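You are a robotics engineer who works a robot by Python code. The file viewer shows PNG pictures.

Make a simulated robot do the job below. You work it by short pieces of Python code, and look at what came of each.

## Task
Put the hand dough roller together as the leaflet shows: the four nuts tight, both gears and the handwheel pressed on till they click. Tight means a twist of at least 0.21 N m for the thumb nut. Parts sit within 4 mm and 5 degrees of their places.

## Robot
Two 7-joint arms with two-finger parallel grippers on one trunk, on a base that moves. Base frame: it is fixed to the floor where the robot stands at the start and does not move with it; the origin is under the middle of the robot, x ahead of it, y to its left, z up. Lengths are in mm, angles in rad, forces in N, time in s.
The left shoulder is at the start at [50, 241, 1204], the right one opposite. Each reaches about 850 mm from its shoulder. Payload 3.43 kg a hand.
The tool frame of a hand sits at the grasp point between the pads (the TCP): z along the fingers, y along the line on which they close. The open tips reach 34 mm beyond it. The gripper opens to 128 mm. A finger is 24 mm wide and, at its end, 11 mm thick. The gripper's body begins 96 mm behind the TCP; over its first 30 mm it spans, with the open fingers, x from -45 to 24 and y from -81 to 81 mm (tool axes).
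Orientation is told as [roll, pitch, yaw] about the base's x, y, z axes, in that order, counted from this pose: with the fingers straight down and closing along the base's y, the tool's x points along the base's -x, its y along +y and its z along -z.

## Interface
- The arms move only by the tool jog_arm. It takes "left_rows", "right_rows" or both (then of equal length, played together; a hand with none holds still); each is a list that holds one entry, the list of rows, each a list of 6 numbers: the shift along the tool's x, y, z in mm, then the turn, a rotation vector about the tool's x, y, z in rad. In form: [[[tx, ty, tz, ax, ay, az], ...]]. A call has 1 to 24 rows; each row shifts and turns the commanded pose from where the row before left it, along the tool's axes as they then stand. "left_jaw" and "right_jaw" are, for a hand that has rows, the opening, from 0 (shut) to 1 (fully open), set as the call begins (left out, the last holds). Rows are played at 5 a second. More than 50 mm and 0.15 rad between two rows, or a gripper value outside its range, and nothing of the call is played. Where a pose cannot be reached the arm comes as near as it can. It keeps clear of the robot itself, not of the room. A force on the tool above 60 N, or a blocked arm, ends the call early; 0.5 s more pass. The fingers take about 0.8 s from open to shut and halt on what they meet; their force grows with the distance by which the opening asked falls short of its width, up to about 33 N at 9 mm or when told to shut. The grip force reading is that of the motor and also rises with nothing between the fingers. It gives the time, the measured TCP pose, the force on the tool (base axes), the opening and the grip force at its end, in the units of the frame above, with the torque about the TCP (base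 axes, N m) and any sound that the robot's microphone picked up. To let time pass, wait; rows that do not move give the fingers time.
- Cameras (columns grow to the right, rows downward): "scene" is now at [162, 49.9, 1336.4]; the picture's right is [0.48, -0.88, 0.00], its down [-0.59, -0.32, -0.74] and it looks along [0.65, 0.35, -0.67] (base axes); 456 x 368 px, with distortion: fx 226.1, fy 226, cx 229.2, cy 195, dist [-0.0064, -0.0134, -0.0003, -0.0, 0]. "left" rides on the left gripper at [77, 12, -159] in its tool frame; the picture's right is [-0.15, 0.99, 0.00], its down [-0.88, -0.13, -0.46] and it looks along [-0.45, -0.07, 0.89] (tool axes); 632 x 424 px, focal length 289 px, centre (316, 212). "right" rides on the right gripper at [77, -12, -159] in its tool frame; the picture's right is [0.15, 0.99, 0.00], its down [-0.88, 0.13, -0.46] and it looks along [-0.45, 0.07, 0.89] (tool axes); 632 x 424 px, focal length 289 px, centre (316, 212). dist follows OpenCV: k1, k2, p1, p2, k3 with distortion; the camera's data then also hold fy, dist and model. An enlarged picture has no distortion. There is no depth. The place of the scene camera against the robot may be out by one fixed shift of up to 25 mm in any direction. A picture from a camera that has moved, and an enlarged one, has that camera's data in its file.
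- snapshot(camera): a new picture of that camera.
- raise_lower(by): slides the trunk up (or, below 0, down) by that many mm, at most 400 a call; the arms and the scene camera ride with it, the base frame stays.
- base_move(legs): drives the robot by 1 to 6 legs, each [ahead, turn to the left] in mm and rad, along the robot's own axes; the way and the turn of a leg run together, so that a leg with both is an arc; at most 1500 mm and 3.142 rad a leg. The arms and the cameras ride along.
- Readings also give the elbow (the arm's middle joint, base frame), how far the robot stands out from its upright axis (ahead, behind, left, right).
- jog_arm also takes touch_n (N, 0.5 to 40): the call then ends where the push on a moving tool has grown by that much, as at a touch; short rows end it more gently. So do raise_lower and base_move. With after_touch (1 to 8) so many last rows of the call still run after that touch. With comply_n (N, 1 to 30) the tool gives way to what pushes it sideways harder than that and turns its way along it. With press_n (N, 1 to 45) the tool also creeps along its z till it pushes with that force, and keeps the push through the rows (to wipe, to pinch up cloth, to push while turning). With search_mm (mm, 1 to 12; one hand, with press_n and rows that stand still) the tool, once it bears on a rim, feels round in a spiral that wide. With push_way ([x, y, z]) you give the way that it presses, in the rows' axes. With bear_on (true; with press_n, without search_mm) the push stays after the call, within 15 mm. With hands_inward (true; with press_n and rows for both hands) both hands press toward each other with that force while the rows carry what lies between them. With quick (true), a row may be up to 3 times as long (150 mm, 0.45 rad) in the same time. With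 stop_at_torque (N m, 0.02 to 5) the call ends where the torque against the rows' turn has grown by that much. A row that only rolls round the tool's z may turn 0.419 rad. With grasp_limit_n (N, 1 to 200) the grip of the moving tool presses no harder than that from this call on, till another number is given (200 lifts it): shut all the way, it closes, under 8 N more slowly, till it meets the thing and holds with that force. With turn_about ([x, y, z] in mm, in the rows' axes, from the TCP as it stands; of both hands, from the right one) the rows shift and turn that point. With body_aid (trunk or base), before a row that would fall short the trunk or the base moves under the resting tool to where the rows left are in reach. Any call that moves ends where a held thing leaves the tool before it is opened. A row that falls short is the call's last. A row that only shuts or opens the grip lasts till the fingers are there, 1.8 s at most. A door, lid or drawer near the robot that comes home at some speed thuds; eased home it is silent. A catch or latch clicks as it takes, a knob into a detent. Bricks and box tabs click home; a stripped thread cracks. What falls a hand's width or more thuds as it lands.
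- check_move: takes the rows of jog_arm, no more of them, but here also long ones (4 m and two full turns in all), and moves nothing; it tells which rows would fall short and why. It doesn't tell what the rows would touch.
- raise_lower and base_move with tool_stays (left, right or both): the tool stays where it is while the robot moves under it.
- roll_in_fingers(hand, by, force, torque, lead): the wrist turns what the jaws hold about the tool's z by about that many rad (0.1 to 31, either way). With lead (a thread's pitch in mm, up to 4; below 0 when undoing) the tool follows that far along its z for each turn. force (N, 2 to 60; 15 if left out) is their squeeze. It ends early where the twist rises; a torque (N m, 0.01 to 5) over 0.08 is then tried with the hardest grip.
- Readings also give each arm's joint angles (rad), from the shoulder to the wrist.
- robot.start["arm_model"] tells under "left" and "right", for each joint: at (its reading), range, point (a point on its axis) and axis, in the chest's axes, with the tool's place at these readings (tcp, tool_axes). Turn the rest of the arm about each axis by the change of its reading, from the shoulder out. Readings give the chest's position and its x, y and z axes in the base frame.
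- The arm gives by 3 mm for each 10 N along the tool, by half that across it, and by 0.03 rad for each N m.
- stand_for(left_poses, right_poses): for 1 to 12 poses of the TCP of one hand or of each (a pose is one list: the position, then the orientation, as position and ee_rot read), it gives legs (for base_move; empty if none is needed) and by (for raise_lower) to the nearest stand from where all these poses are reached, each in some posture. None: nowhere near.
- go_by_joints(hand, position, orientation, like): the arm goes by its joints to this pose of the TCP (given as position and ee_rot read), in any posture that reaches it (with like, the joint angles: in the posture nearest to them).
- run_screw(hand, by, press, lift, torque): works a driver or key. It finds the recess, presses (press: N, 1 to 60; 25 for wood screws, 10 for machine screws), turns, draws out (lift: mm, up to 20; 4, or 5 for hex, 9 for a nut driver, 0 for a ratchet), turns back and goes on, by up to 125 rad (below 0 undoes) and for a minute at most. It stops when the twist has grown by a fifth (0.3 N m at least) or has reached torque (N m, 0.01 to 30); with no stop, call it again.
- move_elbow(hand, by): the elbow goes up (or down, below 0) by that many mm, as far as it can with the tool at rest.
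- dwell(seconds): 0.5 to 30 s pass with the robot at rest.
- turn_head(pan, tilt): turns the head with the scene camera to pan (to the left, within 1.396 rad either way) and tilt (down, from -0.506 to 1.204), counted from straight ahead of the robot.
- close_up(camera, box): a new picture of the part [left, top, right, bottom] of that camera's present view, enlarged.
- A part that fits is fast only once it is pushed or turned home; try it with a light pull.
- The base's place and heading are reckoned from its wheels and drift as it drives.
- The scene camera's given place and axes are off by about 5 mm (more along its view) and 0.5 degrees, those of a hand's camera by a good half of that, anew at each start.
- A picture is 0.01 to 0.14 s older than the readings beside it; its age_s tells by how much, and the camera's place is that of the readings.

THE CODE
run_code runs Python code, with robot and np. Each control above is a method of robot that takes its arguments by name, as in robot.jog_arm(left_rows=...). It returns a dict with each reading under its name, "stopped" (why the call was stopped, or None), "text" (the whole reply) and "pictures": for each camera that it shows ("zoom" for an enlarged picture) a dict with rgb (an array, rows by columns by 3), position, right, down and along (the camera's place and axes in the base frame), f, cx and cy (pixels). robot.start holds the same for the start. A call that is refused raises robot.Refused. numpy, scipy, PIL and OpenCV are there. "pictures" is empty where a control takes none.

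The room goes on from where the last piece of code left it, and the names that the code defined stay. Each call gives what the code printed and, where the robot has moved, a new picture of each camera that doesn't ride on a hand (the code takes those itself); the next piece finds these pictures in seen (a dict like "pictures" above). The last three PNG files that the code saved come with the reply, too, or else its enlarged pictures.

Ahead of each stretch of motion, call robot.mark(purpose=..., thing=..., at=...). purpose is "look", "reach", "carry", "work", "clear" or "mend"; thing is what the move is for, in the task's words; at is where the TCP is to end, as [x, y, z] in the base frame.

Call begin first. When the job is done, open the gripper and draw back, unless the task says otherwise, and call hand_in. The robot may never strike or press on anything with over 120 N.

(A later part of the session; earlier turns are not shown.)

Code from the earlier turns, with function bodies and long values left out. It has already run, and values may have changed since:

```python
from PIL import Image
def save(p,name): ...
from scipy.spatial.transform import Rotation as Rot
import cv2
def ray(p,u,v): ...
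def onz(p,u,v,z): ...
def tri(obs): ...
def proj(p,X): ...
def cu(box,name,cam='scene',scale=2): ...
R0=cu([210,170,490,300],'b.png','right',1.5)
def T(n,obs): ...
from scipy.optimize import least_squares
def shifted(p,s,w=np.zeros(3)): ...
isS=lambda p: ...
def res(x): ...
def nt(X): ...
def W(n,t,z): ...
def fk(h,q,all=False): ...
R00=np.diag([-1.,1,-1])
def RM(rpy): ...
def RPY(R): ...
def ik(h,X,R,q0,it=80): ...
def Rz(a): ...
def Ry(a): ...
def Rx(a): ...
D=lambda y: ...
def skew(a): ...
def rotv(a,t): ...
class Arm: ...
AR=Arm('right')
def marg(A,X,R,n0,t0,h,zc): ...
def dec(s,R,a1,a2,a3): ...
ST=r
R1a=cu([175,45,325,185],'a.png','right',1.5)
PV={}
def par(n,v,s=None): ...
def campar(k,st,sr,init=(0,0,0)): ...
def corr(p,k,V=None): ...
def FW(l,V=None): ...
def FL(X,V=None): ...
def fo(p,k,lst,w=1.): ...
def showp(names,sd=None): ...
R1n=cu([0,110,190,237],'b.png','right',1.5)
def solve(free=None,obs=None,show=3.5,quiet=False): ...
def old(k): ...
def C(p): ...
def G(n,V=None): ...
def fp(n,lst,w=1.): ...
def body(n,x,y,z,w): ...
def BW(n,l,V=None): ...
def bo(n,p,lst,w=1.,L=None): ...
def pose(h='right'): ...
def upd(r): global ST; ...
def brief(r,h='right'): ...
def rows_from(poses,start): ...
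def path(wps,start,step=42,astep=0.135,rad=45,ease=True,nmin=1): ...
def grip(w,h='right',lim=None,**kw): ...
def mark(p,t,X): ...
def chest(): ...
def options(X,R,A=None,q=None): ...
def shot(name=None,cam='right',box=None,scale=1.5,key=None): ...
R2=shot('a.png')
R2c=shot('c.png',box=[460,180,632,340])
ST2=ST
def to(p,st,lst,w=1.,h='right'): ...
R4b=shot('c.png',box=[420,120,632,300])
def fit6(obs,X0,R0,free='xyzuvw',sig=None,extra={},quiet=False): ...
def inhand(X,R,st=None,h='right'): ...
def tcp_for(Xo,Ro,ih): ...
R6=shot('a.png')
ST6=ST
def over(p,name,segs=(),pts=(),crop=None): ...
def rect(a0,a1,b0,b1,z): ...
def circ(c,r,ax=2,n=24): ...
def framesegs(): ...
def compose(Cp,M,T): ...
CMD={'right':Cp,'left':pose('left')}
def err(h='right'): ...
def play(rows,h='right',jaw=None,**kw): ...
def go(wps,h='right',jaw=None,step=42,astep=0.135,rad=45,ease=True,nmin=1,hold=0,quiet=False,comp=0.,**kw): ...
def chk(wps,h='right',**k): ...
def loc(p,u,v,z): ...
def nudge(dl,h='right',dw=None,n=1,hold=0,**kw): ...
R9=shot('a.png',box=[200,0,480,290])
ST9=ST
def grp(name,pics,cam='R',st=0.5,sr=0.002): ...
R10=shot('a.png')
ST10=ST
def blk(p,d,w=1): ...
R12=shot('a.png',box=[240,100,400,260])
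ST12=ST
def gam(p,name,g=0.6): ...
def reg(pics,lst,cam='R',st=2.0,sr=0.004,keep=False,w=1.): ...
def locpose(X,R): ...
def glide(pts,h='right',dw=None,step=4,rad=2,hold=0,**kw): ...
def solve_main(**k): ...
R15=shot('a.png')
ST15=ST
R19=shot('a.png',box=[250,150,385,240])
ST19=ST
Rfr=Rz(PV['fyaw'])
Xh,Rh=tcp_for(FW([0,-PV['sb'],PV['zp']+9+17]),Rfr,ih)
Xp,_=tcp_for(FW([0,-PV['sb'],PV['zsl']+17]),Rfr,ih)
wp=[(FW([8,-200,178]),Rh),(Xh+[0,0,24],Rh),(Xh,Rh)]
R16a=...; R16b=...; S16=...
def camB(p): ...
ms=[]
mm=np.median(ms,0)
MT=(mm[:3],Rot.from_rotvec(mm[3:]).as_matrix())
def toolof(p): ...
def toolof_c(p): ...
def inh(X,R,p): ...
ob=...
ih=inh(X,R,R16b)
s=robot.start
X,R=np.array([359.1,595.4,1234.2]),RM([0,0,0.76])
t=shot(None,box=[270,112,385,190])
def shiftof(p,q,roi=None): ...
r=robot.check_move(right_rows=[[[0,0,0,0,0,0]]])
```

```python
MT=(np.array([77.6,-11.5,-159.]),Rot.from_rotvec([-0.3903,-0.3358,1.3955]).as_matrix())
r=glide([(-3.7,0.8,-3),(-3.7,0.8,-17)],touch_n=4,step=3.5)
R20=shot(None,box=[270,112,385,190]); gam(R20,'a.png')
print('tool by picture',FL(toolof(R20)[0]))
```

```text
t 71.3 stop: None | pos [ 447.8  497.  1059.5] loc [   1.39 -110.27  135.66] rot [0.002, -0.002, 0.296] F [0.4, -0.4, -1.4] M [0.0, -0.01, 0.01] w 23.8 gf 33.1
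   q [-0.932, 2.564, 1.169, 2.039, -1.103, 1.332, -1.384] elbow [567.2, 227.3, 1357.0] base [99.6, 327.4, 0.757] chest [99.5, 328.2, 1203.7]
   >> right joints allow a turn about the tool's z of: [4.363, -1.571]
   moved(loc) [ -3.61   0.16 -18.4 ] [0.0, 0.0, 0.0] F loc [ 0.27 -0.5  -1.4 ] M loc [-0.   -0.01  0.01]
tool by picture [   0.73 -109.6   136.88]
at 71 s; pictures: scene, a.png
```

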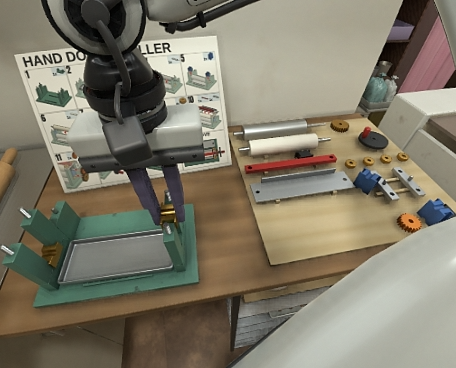

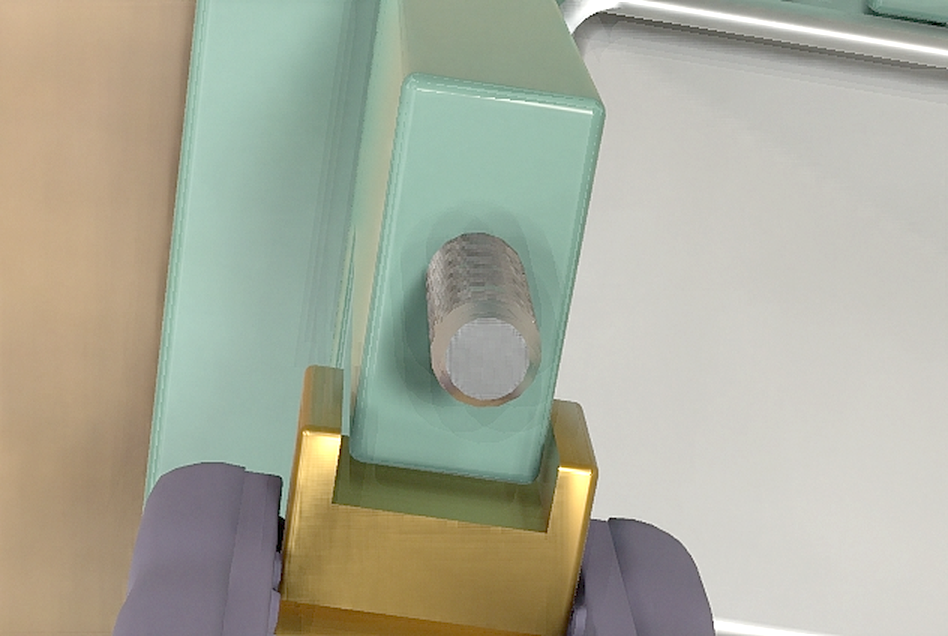

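```python
r=glide([(0,0,-64)],step=12,comply_n=2)
r=glide([(0,0,-16)],step=4,touch_n=4)
S21=shot('a.png',cam='scene',box=[228,108,358,205],scale=2)
Image.fromarray(np.asarray(R4b['rgb'])).save('b.png')
```

```text
t 72.9 stop: None | pos [447.6 499.5 995.7] loc [   1.92 -107.82   71.86] rot [0.002, -0.001, 0.296] F [0.3, -0.5, -1.8] M [-0.04, -0.02, -0.04] w 23.8 gf 32.8
   q [-1.059, 2.581, 1.101, 2.08, -1.265, 1.22, -1.316] elbow [578.7, 245.3, 1329.1] base [99.6, 327.4, 0.757] chest [99.6, 328.3, 1203.7]
   >> right joints allow a turn about the tool's z of: [4.189, -1.571]
   moved(loc) [  0.54   2.45 -63.8 ] [-0.0, 0.001, -0.0] F loc [ 0.14 -0.57 -1.8 ] M loc [-0.04 -0.01 -0.04]
t 74.2 stop: stopped in row 4 (right hand): the force on the tool changed by as much as was asked; the commanded pose now lies on the row's line, as far along as the tool got | pos [448.7 495.7 988.4] loc [   1.87 -111.78   64.56] rot [0.002, -0.001, 0.296] F [0.5, -0.5, 0.6] M [-0.03, 0.03, 0.02] w 23.8 gf 32.6
   q [-1.127, 2.562, 1.148, 2.082, -1.318, 1.253, -1.295] elbow [586.4, 246.9, 1311.1] base [99.6, 327.4, 0.757] chest [99.3, 328.1, 1204.2]
   >> right joints allow a turn about the tool's z of: [4.189, -1.571]
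   >> stopped in row 4 (right hand): the force on the tool changed by as much as was asked; the commanded pose now lies on the row's line, as far along as the tool got
   moved(loc) [-0.05 -3.96 -7.3 ] [0.0, 0.0, 0.0] F loc [ 0.33 -0.62  0.6 ] M loc [-0.02  0.04  0.02]
at 74 s; pictures: scene, a.png, b.png
```

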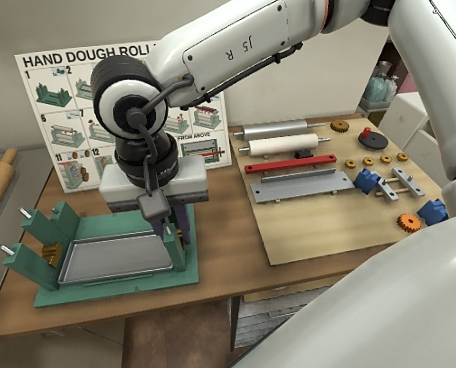

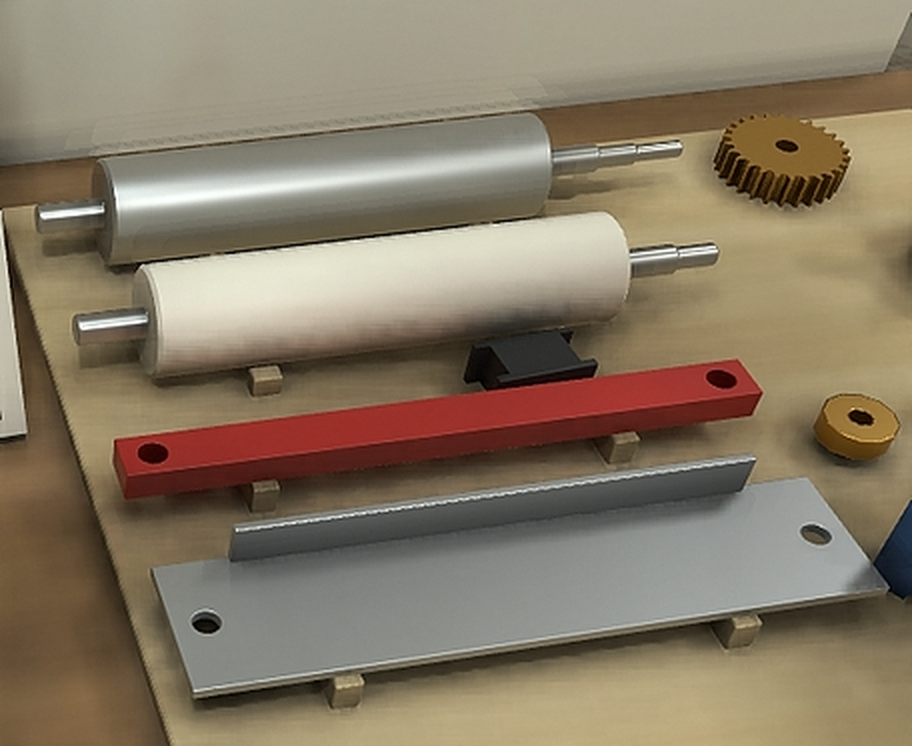

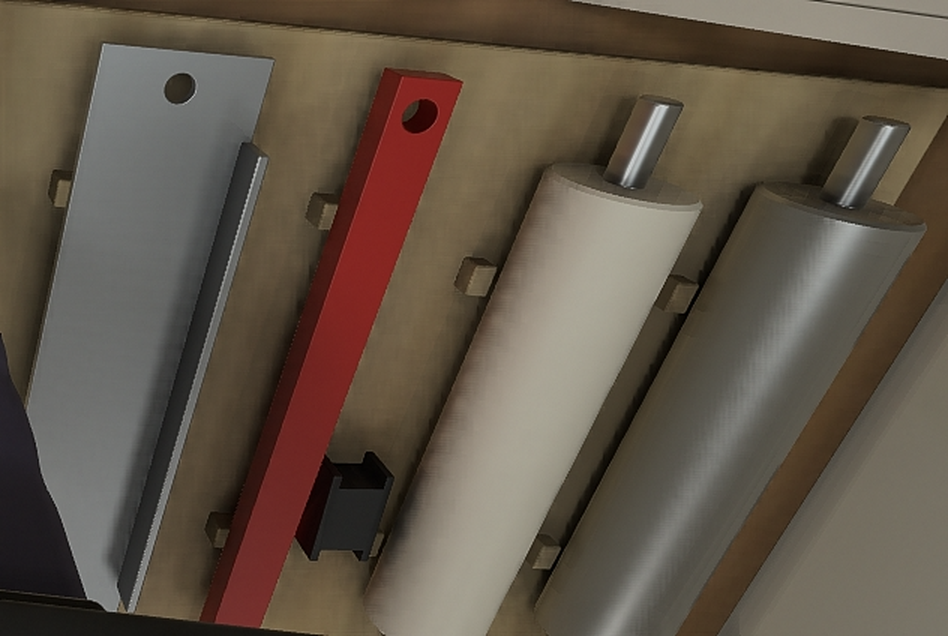

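```python
def fitroll(pts,sil,x0):
    # x: cx,cy,cz,w,r, then named axial places ; origin at left face
    names=sorted({n for _,n,_,_ in pts if n!='0'})
    cams={id(o[0]):C(o[0]) for o in pts+sil}
    def f(x):
        d=np.array([-np.sin(x[3]),np.cos(x[3]),0]); V=dict(zip(names,x[5:])); V['0']=0; out=[]
        for p,n,u,v in pts: out+=list(proj(cams[id(p)],x[:3]+d*V[n])-[u,v])
        for p,u,v in sil:
            o,r=ray(cams[id(p)],u,v); nn=np.cross(r,d); nn/=np.linalg.norm(nn); out.append((abs((o-x[:3])@nn)-x[4])*3)
        return np.array(out)
    s=least_squares(f,np.r_[x0,np.zeros(len(names))],loss='soft_l1',f_scale=2); x=s.x
    print(x[:3],'w',round(x[3],4),'r',round(x[4],2),dict(zip(names,x[5:].round(1).tolist())),'res',s.fun.round(0).tolist()); return x,dict(zip(names,x[5:]))
def oncyl(p,u,v,x,r=None):
    o,rr=ray(C(p),u,v); d=np.array([-np.sin(x[3]),np.cos(x[3]),0]); P=np.eye(3)-np.outer(d,d); a=P@rr; b=P@(o-x[:3]); r=r or x[4]
    t=(-(a@b)-np.sqrt(max((a@b)**2-(a@a)*(b@b-r*r),0)))/(a@a); return (o+t*rr-x[:3])@d
xs,vs=fitroll([(S21,'l',41,219),(S21,'0',104,213),(S21,'r',682,149),(R4b,'l',887,121),(R4b,'0',843,199),(R2c,'r',728,540),(R2c,'s1',758,490),(R2c,'s2',787,446),(R1n,'0',216,493)],
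 [(S21,130,153),(S21,530,112),(S21,130,262),(S21,500,220),(R4b,755,195),(R4b,540,595),(R4b,922,235),(R4b,680,630),(R2c,745,325),(R2c,935,15)],[810,410,945,0.33,24])
xw,vw=fitroll([(S21,'l',78,330),(S21,'0',146,322),(S21,'r',717,252),(R4b,'l',661,101),(R4b,'0',624,179),(R2c,'r',521,482),(R2c,'s2',546,438),(R1n,'l',347,363),(R1n,'0',262,323)],
 [(S21,160,261),(S21,600,212),(S21,170,373),(S21,450,342),(R4b,541,178),(R4b,368,600),(R4b,699,212),(R4b,503,630),(R2c,498,330),(R2c,632,10),(R2c,680,385),(R2c,885,10)],[750,390,945,0.33,24])
print(oncyl(S21,551,165,xs),oncyl(S21,629,265,xw),oncyl(R2c,620,404,xw),oncyl(R2c,870,410,xs))
for p,u,v in [(R2,940,2),(R4b,948,300),(R4b,722,632),(S21,400,100),(S21,20,168),(S21,850,72)]: print(nt(onz(C(p),u,v,909.6)))
print(nt(xs[:3]),nt(xw[:3]))
```

```text
[826.17 412.76 939.59] w 0.3184 r 21.88 {'l': 27.4, 'r': -262.1, 's1': -240.5, 's2': -222.3} res [-2.0, -1.0, -2.0, -2.0, -1.0, -1.0, 0.0, 2.0, -2.0, 4.0, -1.0, 1.0, 1.0, 0.0, -0.0, -0.0, 1.0, 1.0, 1.0, -0.0, 1.0, 1.0, -1.0, 0.0, -1.0, 3.0, 0.0, -7.0]
[753.27 389.33 940.26] w 0.3233 r 21.7 {'l': 26.7, 'r': -241.0, 's2': -222.1} res [-0.0, -0.0, -2.0, -1.0, -1.0, 0.0, -1.0, 1.0, -1.0, 3.0, 1.0, 2.0, -1.0, -0.0, 0.0, 1.0, 1.0, 0.0, 1.0, -1.0, -2.0, 3.0, 1.0, -5.0, 1.0, 14.0, -1.0, 3.0, -1.0, -1.0]
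-190.0745953337791 -190.62930132960676 -191.17029875546487 -191.3000183440175
[833.28 180.89 909.6 ]
[1010.59   68.44  909.6 ]
[1003.   -101.09  909.6 ]
[1020.88  -66.64  909.6 ]
[1001.13  129.67  909.6 ]
[ 999.15 -298.67  909.6 ]
[916.67 112.44 939.59] [840.13 114.76 940.26]
at 74 s; pictures: none, as the robot has not moved
```

```python
def axis(w): return np.array([-np.sin(w),np.cos(w),0])
def tilt(w,th_,R):  # lean the wrist toward the robot, about the axis along w's left
    return Rot.from_rotvec(-axis(w)*th_).as_matrix()@R
cs=xs[:3]+axis(xs[3])*(-95.5-3); cs[2]=940
Rs=tilt(xs[3],0.14,D(xs[3]-np.pi/2)); print(Rs[:,2])
Xg=cs-Rs[:,2]*19.5
Rp=D(PV['fyaw']-np.pi/2)
Xc,Rc=CMD['right']
wp1=[(FW([2,-110,195]),Rc),(np.array(W(690,40,1110)),D(-0.6)),(Xg-Rs[:,2]*90,Rs)]
wp2=[(Xg,Rs),(Xg-Rs[:,2]*70,Rs),(np.array(W(700,30,1060)),Rs),(FW([20,-330,192]),Rp),(FW([0,-3,192]),Rp),(FW([0,-3,68]),Rp)]
chk(wp1); chk(wp1+wp2)
print(options(Xg,Rs))
```

```text
[ 0.13  0.04 -0.99]
17 rows: every row is in reach
37 rows: right hand would fall short: row 21, 22, 23, 24 (row 21: joint 2 at its end (1 is at the shoulder); short by 19.0 mm and 0.0 rad; another posture of the arm reaches the last pose; with body_aid the robot looks for a place from which the rows are in reach)
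near [-1.04, 2.22, 0.55, 1.14, -1.07, 1.08, -1.15] best 0.67 [1.73, 1.08, -1.87, 1.14, -1.5, 1.34, -1.08]
at 74 s; pictures: scene
```

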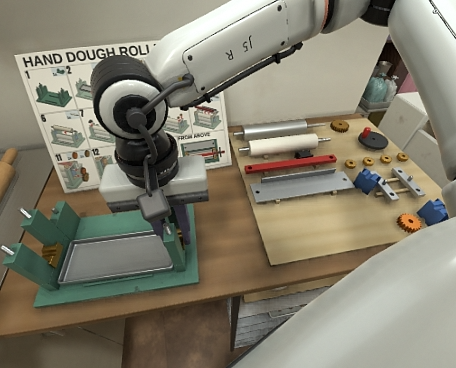

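```python
def chk2(wps,h='right',start=None):
    rows=rows_from(wps,CMD[h]); r=robot.check_move(**{h+'_rows':[rows]}); return r['text'][:170]
end=[(FW([0,-3,192]),Rp),(FW([0,-3,68]),Rp)]
hov=(Xg-Rs[:,2]*90,Rs); up=(Xg-Rs[:,2]*70,Rs)
for via in [(620,20,1050),(590,0,1030),(600,-100,1050),(650,-150,1050),(580,60,1100),(560,-90,1020)]:
    V_=(np.array(W(*via)),D(-0.8))
    print(via,'out:',chk2([(FW([2,-110,195]),Rc),(FW([10,-250,190]),D(0)),V_,hov,(Xg,Rs),up,(np.array(W(700,30,1060)),Rs),(FW([20,-330,192]),Rp)]+end))
    print(via,'back:',chk2([(FW([2,-110,195]),Rc),wp1[1],hov,(Xg,Rs),up,(np.array(W(*via)),Rs),(FW([0,-290,192]),Rp)]+end))
```

```text
(620, 20, 1050) out: right hand would fall short: row 9, 10 (row 9: joint 1, 2 at its end (1 is at the shoulder); short by 97.0 mm and 0.0 rad; another posture of the arm reaches the last pos
(620, 20, 1050) back: right hand would fall short: row 8, 9 (row 8: joint 2 at its end (1 is at the shoulder); short by 96.0 mm and 0.0 rad; another posture of the arm reaches the last pose; w
(590, 0, 1030) out: right hand would fall short: row 9, 10 (row 9: joint 1, 2 at its end (1 is at the shoulder); short by 98.0 mm and 0.0 rad; another posture of the arm reaches the last pos
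(590, 0, 1030) back: right hand would fall short: row 8, 9 (row 8: joint 1, 2 at its end (1 is at the shoulder); short by 96.0 mm and 0.0 rad; another posture of the arm reaches the last pose
(600, -100, 1050) out: right hand would fall short: row 9, 10 (row 9: joint 1, 2 at its end (1 is at the shoulder); short by 98.0 mm and 0.0 rad; another posture of the arm reaches the last pos
(600, -100, 1050) back: right hand would fall short: row 8, 9 (row 8: joint 2 at its end (1 is at the shoulder); short by 98.0 mm and 0.0 rad; another posture of the arm reaches the last pose; w
(650, -150, 1050) out: right hand would fall short: row 9, 10 (row 9: joint 1, 2 at its end (1 is at the shoulder); short by 98.0 mm and 0.0 rad; another posture of the arm reaches the last pos
(650, -150, 1050) back: right hand would fall short: row 8, 9 (row 8: joint 1, 2 at its end (1 is at the shoulder); short by 97.0 mm and 0.0 rad; another posture of the arm reaches the last pose
(580, 60, 1100) out: right hand would fall short: row 9, 10 (row 9: joint 1, 2 at its end (1 is at the shoulder); short by 98.0 mm and 0.0 rad; another posture of the arm reaches the last pos
(580, 60, 1100) back: right hand would fall short: row 8, 9 (row 8: joint 2 at its end (1 is at the shoulder); short by 96.0 mm and 0.0 rad; another posture of the arm reaches the last pose; w
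(560, -90, 1020) out: right hand would fall short: row 9, 10 (row 9: joint 1, 2 at its end (1 is at the shoulder); short by 96.0 mm and 0.0 rad; another posture of the arm reaches the last pos
(560, -90, 1020) back: right hand would fall short: row 8, 9 (row 8: joint 1, 2 at its end (1 is at the shoulder); short by 98.0 mm and 0.0 rad; another posture of the arm reaches the last pose
at 74 s; pictures: scene
```

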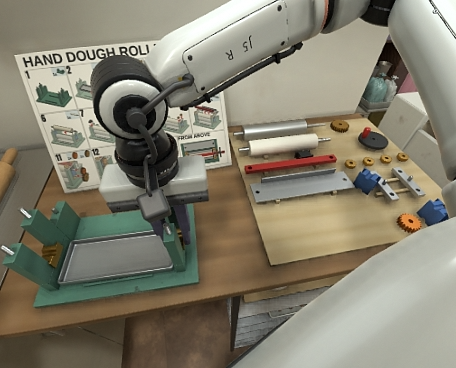

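```python
def solsW(X,R,A=AR,N=144):
    c,B=chest(); Q,mg=A.sols(B.T@(np.array(X)-c),B.T@R,N); return Q,mg
def fkW(q,h='right'):
    c,B=chest(); x,r,ax,pt=fk(h,q,True); return c+B@x,B@r,pt@B.T+c
def nearest(X,R,q,m=0.03):
    Q,mg=solsW(X,R); Q=Q[mg>m]; return Q[np.argmin(np.linalg.norm(Q-q,axis=1))]
def simj(q0,q1,show=False):
    out=[]
    for s in np.linspace(0,1,13):
        X,R,pt=fkW(q0+(q1-q0)*s); tip=X+R[:,2]*34
        out.append(np.r_[nt(tip),np.degrees(np.arccos(-R[2,2])),nt(pt[3]),nt(pt[5])])
    out=np.array(out)
    if show: print(out.round(0))
    return out
qn=np.array(ST['right_joint angles'])
Xa=FW([2,-110,195]); qa=nearest(Xa,Rc,np.array([-0.8,2.55,1.2,1.95,-0.95,1.42,-1.48]),0.0); print(qa)
for X_,R_ in [(np.array(W(780,20,1120)),Rs),hov]:
    Q,mg=solsW(X_,R_); ok=(mg>0.3)&(Q[:,1]<1.57)&(Q[:,5]>0)
    for q in Q[ok][::6]:
        o=simj(qa,q); print(q.round(2),'minz',o[:,2].min().round(),'maxn',o[:,0].max().round(),'t',o[:,1].min().round(),o[:,1].max().round(),'maxz',o[:,2].max().round())
```

```text
[-0.85  2.56  1.25  1.96 -0.99  1.46 -1.44]
[ 1.6  -0.04  1.34  1.18  1.72  1.68 -2.26] minz 954.0 maxn 904.0 t -367.0 319.0 maxz 1509.0
[ 1.74 -0.05  1.57  1.18  1.51  1.54 -2.26] minz 940.0 maxn 904.0 t -364.0 319.0 maxz 1523.0
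[ 1.88 -0.04  1.79  1.18  1.29  1.39 -2.24] minz 927.0 maxn 904.0 t -360.0 319.0 maxz 1536.0
[ 2.02  0.01  2.02  1.18  1.06  1.25 -2.18] minz 907.0 maxn 904.0 t -356.0 321.0 maxz 1548.0
[ 2.14  0.09  2.23  1.18  0.81  1.14 -2.08] minz 882.0 maxn 904.0 t -356.0 327.0 maxz 1565.0
[ 1.95  1.09 -1.91  1.18 -1.48  1.52 -1.06] minz 969.0 maxn 904.0 t -76.0 319.0 maxz 1172.0
[ 1.64  1.11 -1.41  1.18 -1.7   1.67 -1.07] minz 990.0 maxn 904.0 t -99.0 319.0 maxz 1184.0
at 74 s; pictures: none, as the robot has not moved
```

```python
Xhov=Xg-Rs[:,2]*125
for like in ([1.8,1.1,-1.65,1.2,-1.55,1.6,-1.06],):
    q1=nearest(Xhov,Rs,np.array(like),0.2); print(q1); simj(qa,q1,True)
Xa2=FW([10,-190,225]); Ra2=D(0.0); qa2=nearest(Xa2,Ra2,np.array([-0.5,2.45,0.95,2.0,-0.8,1.4,-1.3]),0.0); print(qa2); o=simj(qa2,q1,True)
```

```text
[ 1.85  1.1  -1.63  1.17 -1.6   1.68 -1.06]
[[ 589.  319. 1085.    0.  599.   19. 1377.  589.  318. 1355.]
 [ 677.  257. 1123.    9.  564.  -33. 1398.  637.  258. 1390.]
 [ 738.  177. 1161.   14.  527.  -83. 1401.  672.  179. 1422.]
 [ 774.   90. 1184.   18.  493. -128. 1387.  692.   90. 1442.]
 [ 789.   10. 1184.   19.  467. -165. 1359.  703.    2. 1440.]
 [ 795.  -50. 1161.   19.  453. -192. 1321.  711.  -73. 1417.]
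 [ 799.  -84. 1122.   18.  452. -207. 1280.  724. -124. 1378.]
 [ 806.  -90. 1078.   18.  464. -209. 1242.  743. -148. 1334.]
 [ 818.  -74. 1039.   18.  487. -201. 1212.  770. -144. 1295.]
 [ 834.  -45. 1013.   17.  517. -184. 1197.  801. -118. 1271.]
 [ 853.  -15. 1005.   14.  548. -160. 1197.  829.  -76. 1267.]
 [ 875.    7. 1016.    9.  576. -133. 1215.  850.  -29. 1283.]
 [ 899.   14. 1050.    8.  595. -106. 1247.  861.   15. 1317.]]
[-0.5   2.39  0.96  2.07 -0.84  1.45 -1.35]
[[ 593.  238. 1115.   nan  542.  -57. 1406.  593.  238. 1385.]
 [ 656.  192. 1144.    7.  510. -100. 1402.  629.  176. 1412.]
 [ 702.  134. 1166.   12.  482. -137. 1385.  655.  105. 1430.]
 [ 734.   75. 1172.   16.  462. -169. 1358.  673.   32. 1432.]
 [ 755.   23. 1162.   19.  450. -192. 1324.  688.  -33. 1418.]
 [ 771.  -13. 1138.   21.  449. -205. 1287.  704.  -84. 1390.]
 [ 785.  -32. 1105.   22.  458. -210. 1252.  725. -115. 1355.]
 [ 800.  -34. 1071.   23.  476. -206. 1223.  749. -125. 1320.]
 [ 816.  -23. 1041.   22.  501. -194. 1204.  777. -115. 1292.]
 [ 834.   -5. 1021.   19.  528. -176. 1196.  805.  -91. 1276.]
 [ 853.   11. 1014.   15.  556. -154. 1201.  830.  -56. 1274.]
 [ 875.   19. 1022.   10.  579. -130. 1218.  850.  -19. 1288.]
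 [ 899.   14. 1050.    8.  595. -106. 1247.  861.   15. 1317.]]
at 74 s; pictures: none, as the robot has not moved
```

```python
mark('clear','second brass bearing block',FW([2,-110,200]))
r=grip(60)
r=go([(FW([2,-110.5,200]),Rc)],step=40)
mark('reach','steel roller',Xg)
r=upd(robot.go_by_joints(hand='right',position=Xhov.tolist(),orientation=RPY(Rs).tolist(),like=q1.tolist())); brief(r)
CMD['right']=(Xhov.copy(),Rs.copy())
R22=shot('a.png'); ST22=ST
S22=shot('b.png',cam='scene',box=[0,170,230,320],scale=2)
print(chk2([(Xg,Rs),up,(np.array(W(700,30,1060)),Rs),(FW([20,-330,192]),Rp)]+end))
```

```text
t 75.0 stop: None | pos [447.9 496.8 988.4] loc [   1.43 -110.49   64.56] rot [0.002, -0.001, 0.296] F [0.5, 0.7, 0.1] M [0.0, 0.02, -0.02] w 59.5 gf 0.0
   q [-1.126, 2.56, 1.148, 2.086, -1.319, 1.253, -1.295] elbow [587.3, 246.0, 1315.4] base [99.6, 327.4, 0.757] chest [99.4, 328.2, 1204.2]
   >> right joints allow a turn about the tool's z of: [4.189, -1.571]
t 76.3 stop: None | pos [ 447.   499.4 1124.6] loc [   1.32 -107.74  200.76] rot [0.002, -0.001, 0.296] F [0.3, 0.2, -0.8] M [0.03, 0.02, -0.01] w 59.5 gf 0.1
   q [-0.904, 2.552, 1.325, 1.944, -1.012, 1.515, -1.41] elbow [565.3, 222.9, 1365.6] base [99.6, 327.4, 0.757] chest [99.4, 328.2, 1203.5]
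   >> right joints allow a turn about the tool's z of: [4.363, -1.571]
   miss(loc) [-0.68  2.76  0.76] [0.0, 0.0, 0.0]
t 81.9 stop: None | pos [ 838.   311.3 1083.8] loc [ 320.57 -401.59  159.96] rot [0.139, 0.004, -1.251] F [1.2, 0.2, 0.2] M [-0.01, -0.02, 0.0] w 59.5 gf 0.0
   q [1.806, 1.101, -1.552, 1.171, -1.625, 1.7, -1.072] elbow [596.5, 99.6, 1243.8] base [99.6, 327.4, 0.757] chest [99.7, 327.1, 1205.2]
every row is in reach
at 82 s; pictures: scene, a.png, b.png
```

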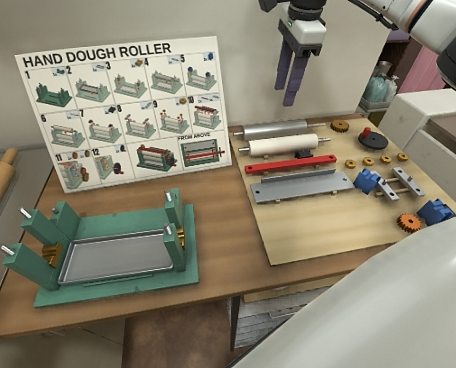

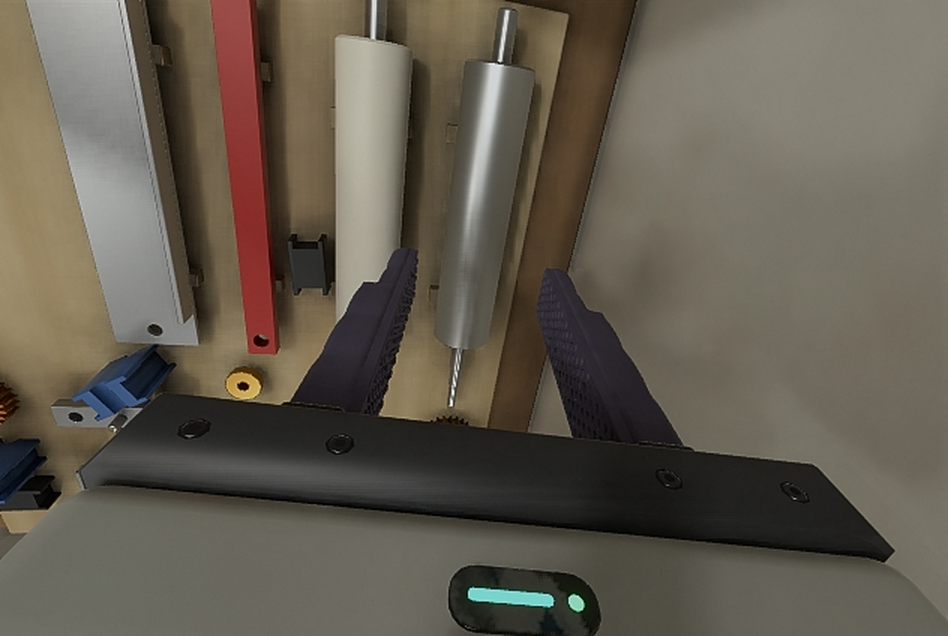

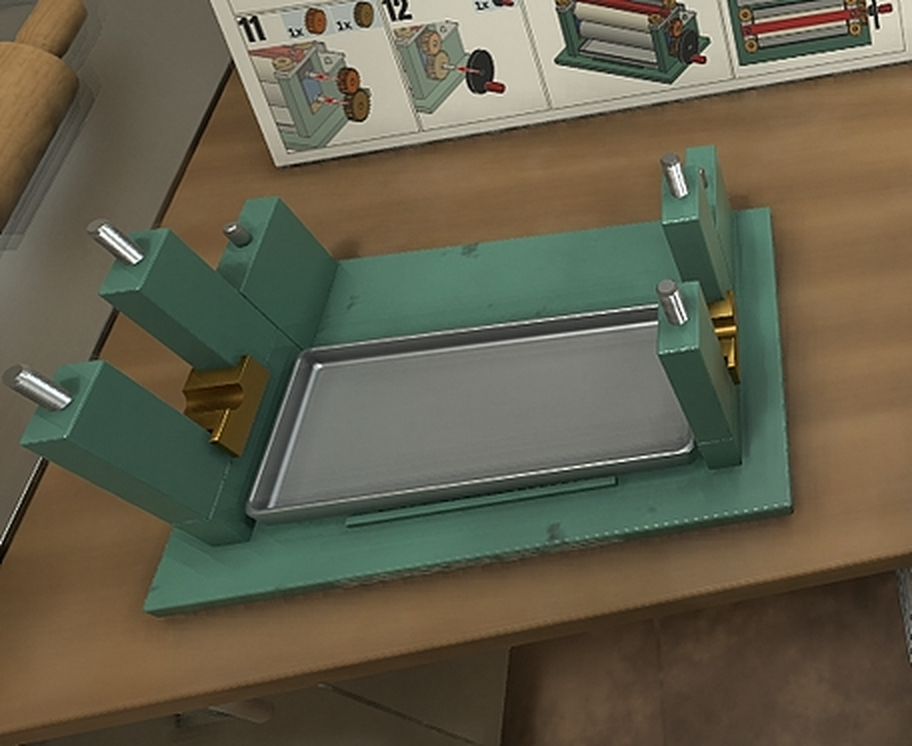

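```python
R22a=shot('a.png',box=[200,0,400,134])
R22b=shot('b.png',box=[130,140,345,284])
R22c=shot('c.png',box=[25,205,145,290])
```

```text
at 82 s; pictures: a.png, b.png, c.png
```

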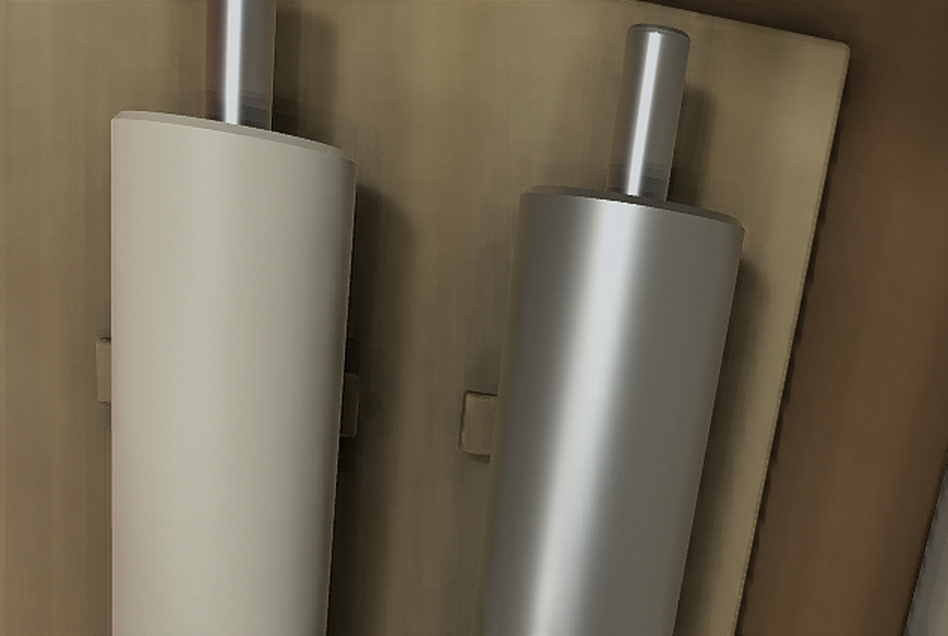

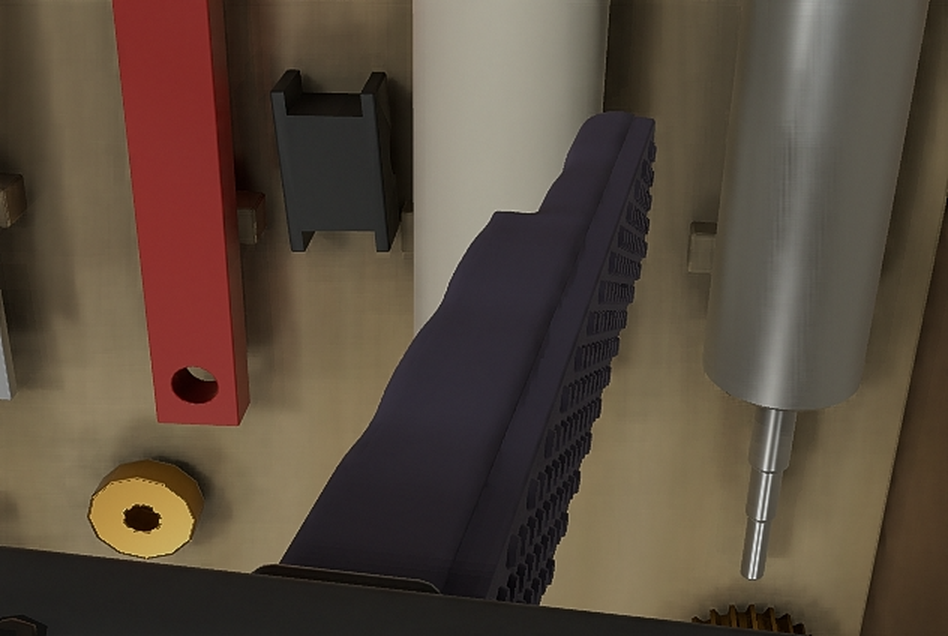

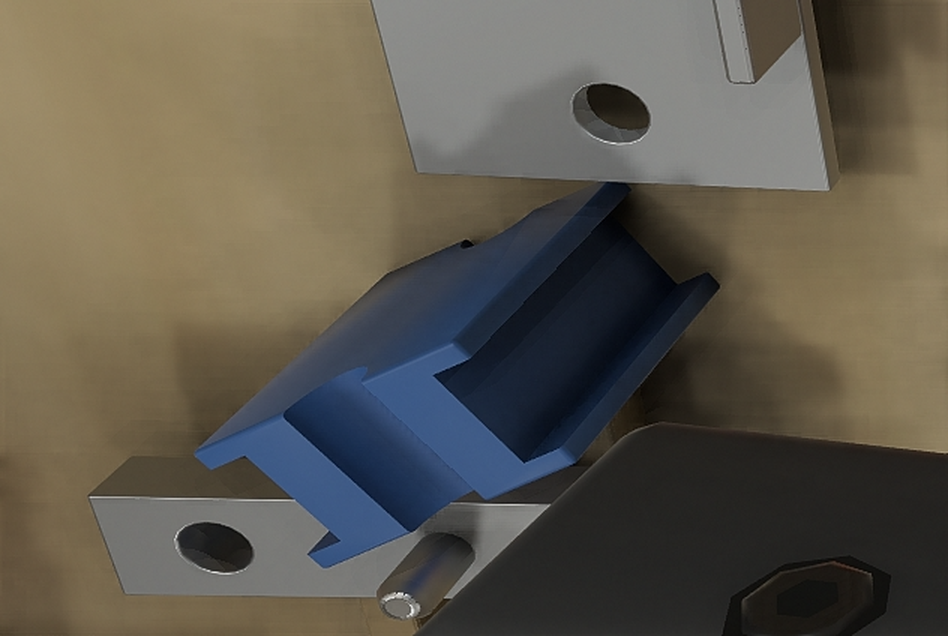

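```python
xs,vs=fitroll([(S21,'l',41,219,),(S21,'0',104,213),(S21,'r',682,149),(R4b,'l',887,121),(R4b,'0',843,199),(R22a,'l',659,28),(R22a,'0',634,199),(R22b,'r',752,575),(R22b,'s1',760,515),(R22b,'s2',768,466)],
 [(S21,130,153),(S21,530,112),(S21,130,262),(S21,500,220),(R4b,755,195),(R4b,922,235),(R22a,520,205),(R22a,744,235),(R22a,679,625),(R22a,487,560),(R22b,704,360),(R22b,862,385),(R22b,929,5)],[810,410,945,0.33,24])
print(oncyl(R22b,790,409,xs))
cs=xs[:3]+axis(xs[3])*(-95.5-2.5); cs[2]=940
Rs=tilt(xs[3],0.14,D(xs[3]-np.pi/2)); Xg=cs-Rs[:,2]*19.5; print(Xg)
mark('reach','steel roller',Xg)
r=go([(Xg-Rs[:,2]*45,Rs),(Xg,Rs)],step=24,rad=10)
r=grip(0)
mark('carry','steel roller',FW([0,-2.5,68]))
r=go([(Xg+[0,0,16],Rs)],step=6,hold=3)
R23=shot('a.png'); ST23=ST
S23=shot('b.png',cam='scene',box=[228,90,358,187],scale=2)
```

```text
[825.49 414.22 939.42] w 0.322 r 21.91 {'l': 27.1, 'r': -263.1, 's1': -240.6, 's2': -223.4} res [-5.0, -0.0, -5.0, -1.0, -3.0, -1.0, 1.0, -3.0, -0.0, -1.0, 0.0, 4.0, 1.0, 1.0, -0.0, 2.0, 1.0, 0.0, 0.0, 0.0, 1.0, -1.0, 0.0, 1.0, -2.0, 0.0, -0.0, 0.0, 3.0, -5.0, -1.0, 1.0, 0.0]
-190.8740938520759
[853.92 320.4  959.31]
t 83.7 stop: None | pos [853.7 318.7 959.1] loc [ 337.74 -399.09   35.26] rot [0.135, -0.002, -1.249] F [-0.2, 0.0, 0.3] M [0.01, 0.01, 0.0] w 59.5 gf 0.0
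   q [1.571, 1.089, -1.616, 1.14, -1.62, 1.41, -1.075] elbow [601.8, 104.7, 1206.8] base [99.6, 327.4, 0.757] chest [99.1, 329.3, 1206.0]
   >> right joints allow a turn about the tool's z of: [4.014, -1.92]
   miss(loc) [-0.71 -1.56 -0.21] [-0.002, 0.005, -0.0]
t 84.9 stop: None | pos [853.5 318.7 959.4] loc [ 337.55 -399.03   35.56] rot [0.145, -0.001, -1.251] F [2.6, 0.9, 0.1] M [0.02, -0.09, 0.02] w 43.0 gf 32.8
   q [1.571, 1.098, -1.614, 1.157, -1.625, 1.403, -1.066] elbow [600.4, 104.8, 1204.9] base [99.6, 327.4, 0.757] chest [99.2, 329.3, 1206.0]
   >> right joints allow a turn about the tool's z of: [4.014, -1.92]
t 87.2 stop: None | pos [852.9 320.  974.2] loc [ 337.35 -397.61   50.36] rot [0.139, -0.002, -1.25] F [0.8, 0.2, -9.1] M [-0.03, 0.0, -0.03] w 43.0 gf 33.1
   q [1.599, 1.093, -1.604, 1.15, -1.625, 1.447, -1.072] elbow [597.4, 104.8, 1208.7] base [99.6, 327.4, 0.757] chest [100.1, 328.9, 1206.2]
   >> right joints allow a turn about the tool's z of: [4.014, -1.92]
   miss(loc) [-1.1  -0.08 -1.11] [-0.002, 0.001, -0.001]
at 87 s; pictures: scene, a.png, b.png
```

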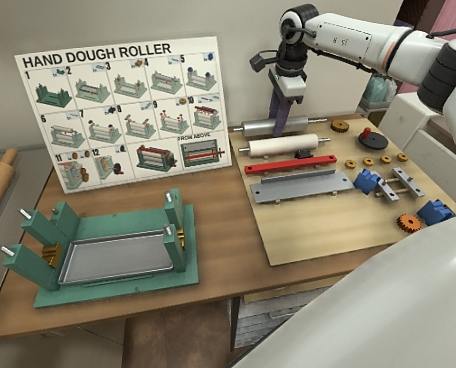

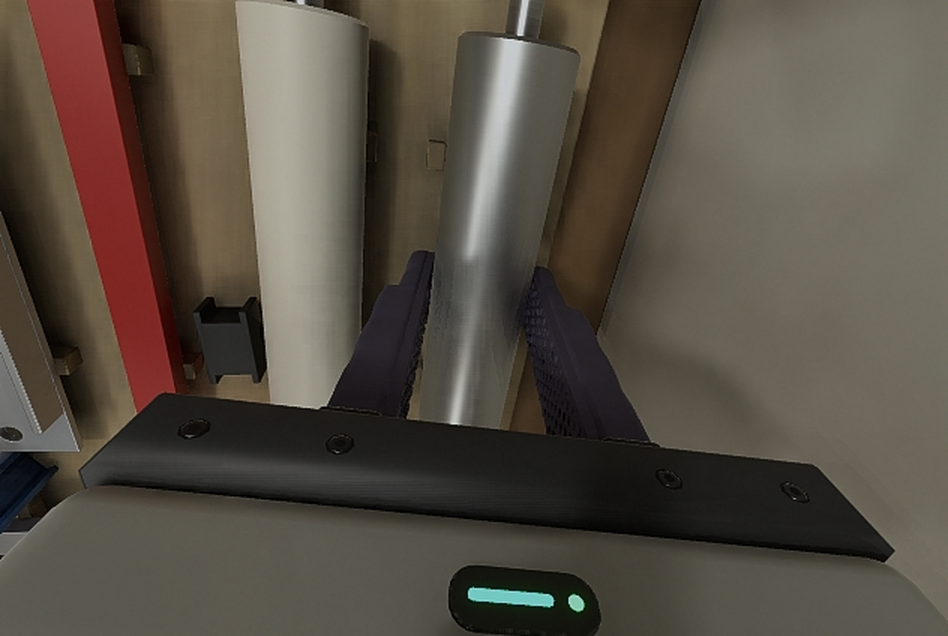

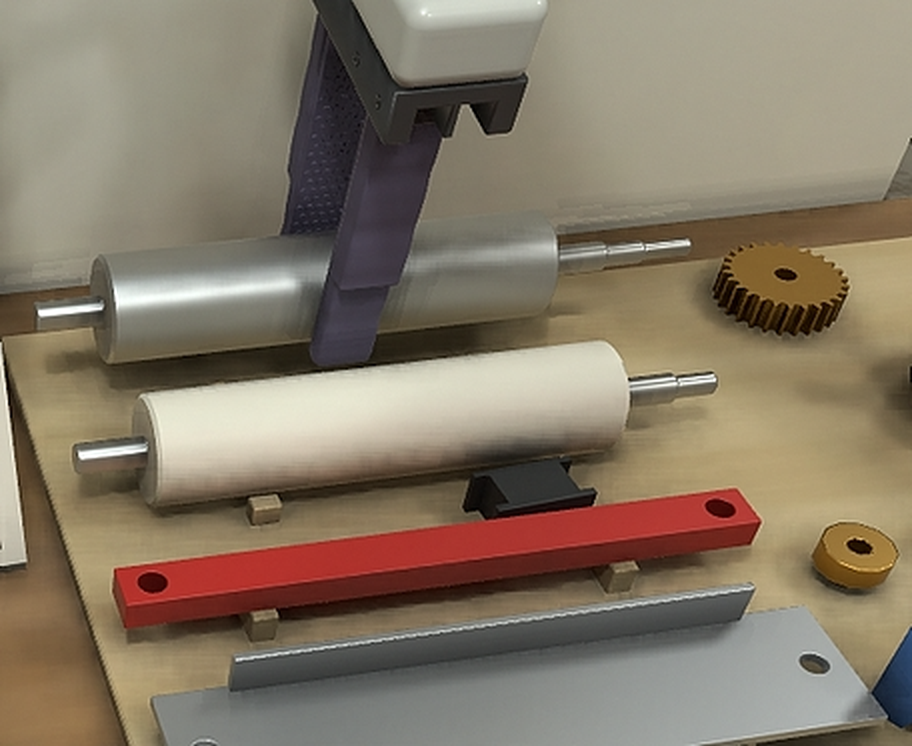

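```python
Rp=D(PV['fyaw']-np.pi/2)
wp=[(Xg+[0,0,75],Rs),(np.array(W(690,30,1040)),tilt(xs[3],0.04,D(xs[3]-np.pi/2))),(FW([10,-300,192]),Rp),(FW([0,-2.5,192]),Rp),(FW([0,-2.5,158]),Rp)]
r=chk(wp+[(FW([0,-2.5,68]),Rp)],step=30)
if 'every row' in r['text']:
    r=go(wp,step=30,rad=[25,70,45,16])
    R24=shot('a.png'); ST24=ST
    R24a=shot(None,box=[255,0,455,100]); gam(R24a,'b.png')
    S24=shot('c.png',cam='scene',box=[0,150,240,300],scale=2)
```

```text
29 rows: every row is in reach
t 94.6 stop: None | pos [ 415.4  600.7 1081.2] loc [  0.6   -1.63 157.36] rot [0.003, 0.002, -1.277] F [0.9, 0.4, -9.7] M [0.0, 0.02, 0.03] w 43.0 gf 32.7
   q [1.859, 0.288, -1.552, 1.658, -1.288, 1.646, 0.278] elbow [556.4, 339.0, 1292.0] base [99.6, 327.4, 0.757] chest [100.2, 328.1, 1202.9]
   >> right joints allow a turn about the tool's z of: [3.316, -3.316]
   miss(loc) [ 0.6   0.87 -0.64] [0.002, -0.003, -0.002]
at 95 s; pictures: scene, a.png, b.png, c.png
```

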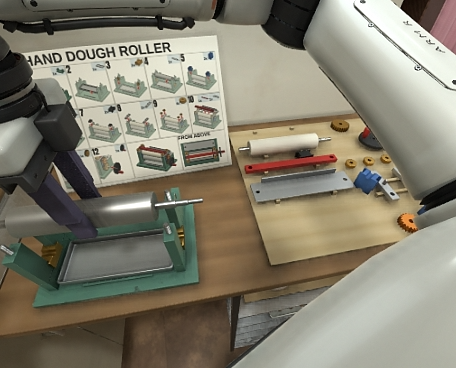

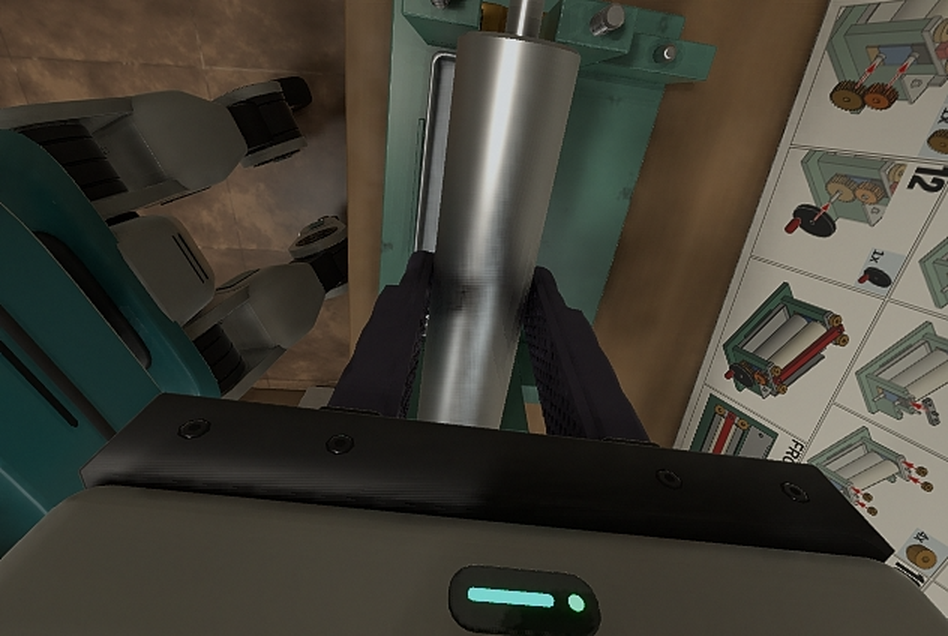

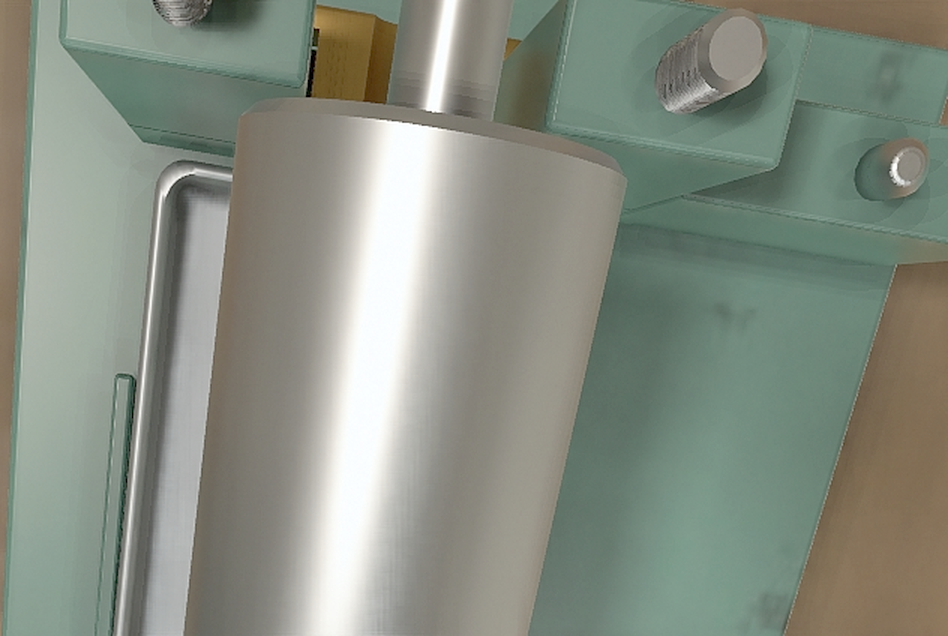

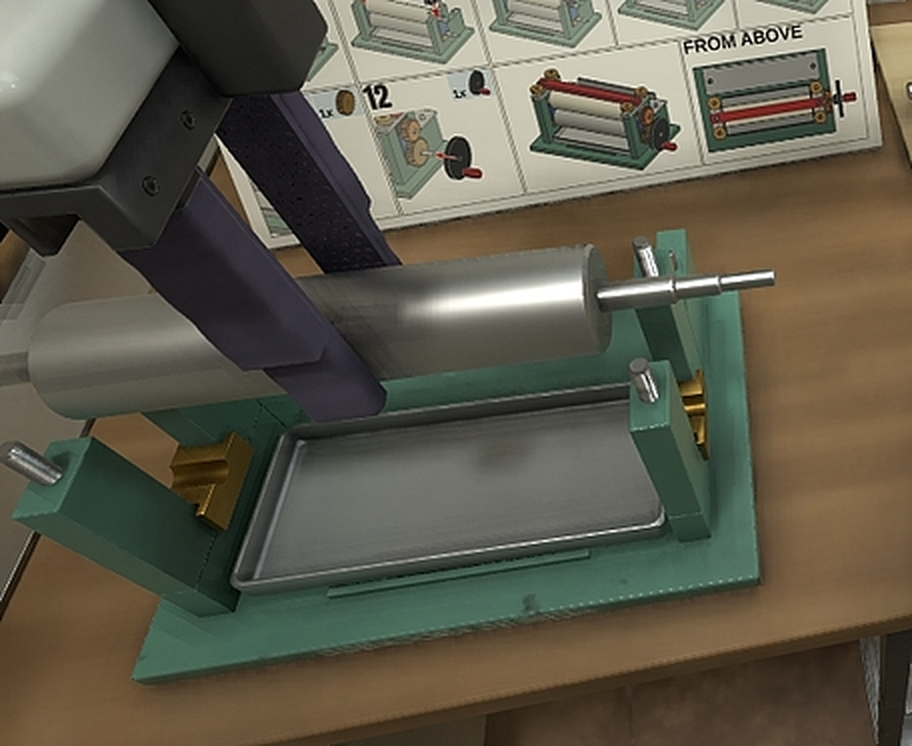

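```python
reg([R24a,R24],[(R24a,'sa,sb,zs',734,47),(R24a,'ap,sb,zpin',908,163),(R24a,'a1,LI,zp',543,128),(R24a,'a2,LI,zp',777,170),(R24a,'-a1,LI,zp',306,86),(R24a,'-a2,LI,zp',59,46),(R24a,'-a2,LI,0',142,141),(R24a,'-ra,rb,rz',124,376),(R24,'ab,LO,zr',716,45),(R24,'ab,LI,zr',706,81)],w=.6)
reg([S24],[(S24,'-sa,-sb,zs',640,366),(S24,'sa,-sb,zs',642,243),(S24,'-a2,RI,zp',630,432),(S24,'-a2,RO,zp',671,427),(S24,'-sa,sb,zs',10,448),(S24,'-a2,LO,zp',13,517),(S24,'-a2,LI,zp',57,512),(S24,'af,bl,0',133,680),(S24,'af,-br,0',761,577),(S24,'ab,RO,zr',686,229),(S24,'-a2,LI,0',235,610)],cam='S1')
def fitcyl(pts,sil,rims,c0,r=21.8):
    cams={id(o[0]):C(o[0]) for o in pts+sil+rims}; Rf=Rz(PV['fyaw'])
    def un(x):
        d=Rf@np.array([-x[3],1,x[4]]); return FW(x[:3]),d/np.linalg.norm(d)
    def f(x):
        c,d=un(x); out=[]
        for p,s,u,v in pts: out+=list(proj(cams[id(p)],c+d*s)-[u,v])
        for p,u,v in sil:
            o,rr=ray(cams[id(p)],u,v); nn=np.cross(rr,d); nn/=np.linalg.norm(nn); out.append((abs((o-c)@nn)-r)*4)
        for p,s,rad,u,v in rims:
            o,rr=ray(cams[id(p)],u,v); P=np.eye(3)-np.outer(d,d); a=P@rr; b=P@(o-c)
            t=(-(a@b)-np.sqrt(max((a@b)**2-(a@a)*(b@b-rad*rad),0)))/(a@a); out.append(((o+t*rr-c)@d-s)*4)
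        return np.array(out)
    s=least_squares(f,np.r_[c0,0,0],loss='soft_l1',f_scale=2); print('centre loc',s.x[:3],'yaw,pitch',s.x[3:].round(4).tolist(),'res',s.fun.round(0).tolist()); return s.x
x=fitcyl([(S24,-167,773,277),(S24,-127.5,674,290)],[(R24a,237,125),(R24a,185,625),(R24a,627,185),(R24a,531,625),(R24,420,418),(R24,502,425),(S24,320,278),(S24,570,246),(S24,80,418),(S24,590,353)],[(R24a,95.5,20.3,440,113),(S24,-95.5,20.3,590,290)],[0,0,138])
```

```text
rms 1.07
h25 cam shift loc [1.4  0.14 0.08] rot [-0.0019, -0.0017, 0.0013]
rms 1.2
h26 cam shift loc [ 0.53 -0.11 -0.18] rot [0.0007, -0.002, -0.0015]
centre loc [ -0.11   1.18 139.51] yaw,pitch [0.0056, 0.014] res [5.0, 0.0, 6.0, -1.0, -0.0, 1.0, 1.0, -0.0, 0.0, -0.0, -6.0, 1.0, -1.0, -2.0, -1.0, -4.0]
at 95 s; pictures: none, as the robot has not moved
```

```python
r=glide([(0,-0.9,-15),(0,-0.9,-64)],dw=(-0.007,0,-0.005),step=13,rad=5)
r=glide([(0,0,-34)],step=4,touch_n=9)
R25=shot(None,box=[255,0,455,134]); gam(R25,'a.png')
S25=shot('b.png',cam='scene',box=[20,190,220,310],scale=2)
```

```text
t 96.1 stop: None | pos [ 415.8  597.9 1019.7] loc [ 0.17 -4.43 95.86] rot [0.0, -0.008, -1.276] F [-0.7, 0.4, -8.9] M [-0.06, -0.03, -0.03] w 43.0 gf 32.9
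   q [1.766, 0.297, -1.637, 1.712, -1.384, 1.545, 0.3] elbow [566.5, 341.6, 1263.2] base [99.6, 327.4, 0.757] chest [97.9, 329.1, 1205.5]
   >> right joints allow a turn about the tool's z of: [3.316, -3.316]
   moved(loc) [ -0.43  -2.8  -61.5 ] [-0.01, 0.003, 0.001] F loc [-0.55  0.59 -8.9 ] M loc [-0.07 -0.01 -0.03]
t 98.6 stop: stopped in row 9 (right hand): the force on the tool changed by as much as was asked; the commanded pose now lies on the row's line, as far along as the tool got | pos [415.4 600.6 990.8] loc [ 0.57 -1.73 66.96] rot [-0.002, -0.005, -1.275] F [-0.4, 0.0, -6.1] M [0.12, -0.01, 0.06] w 43.0 gf 33.3
   q [1.717, 0.293, -1.67, 1.717, -1.438, 1.497, 0.307] elbow [569.7, 347.2, 1248.3] base [99.6, 327.4, 0.757] chest [97.7, 328.9, 1205.4]
   >> right joints allow a turn about the tool's z of: [3.142, -3.316]
   >> stopped in row 9 (right hand): the force on the tool changed by as much as was asked; the commanded pose now lies on the row's line, as far along as the tool got
   moved(loc) [  0.4   2.7 -28.9] [0.003, 0.002, 0.001] F loc [-0.38  0.12 -6.1 ] M loc [ 0.11 -0.04  0.06]
at 99 s; pictures: scene, a.png, b.png
```

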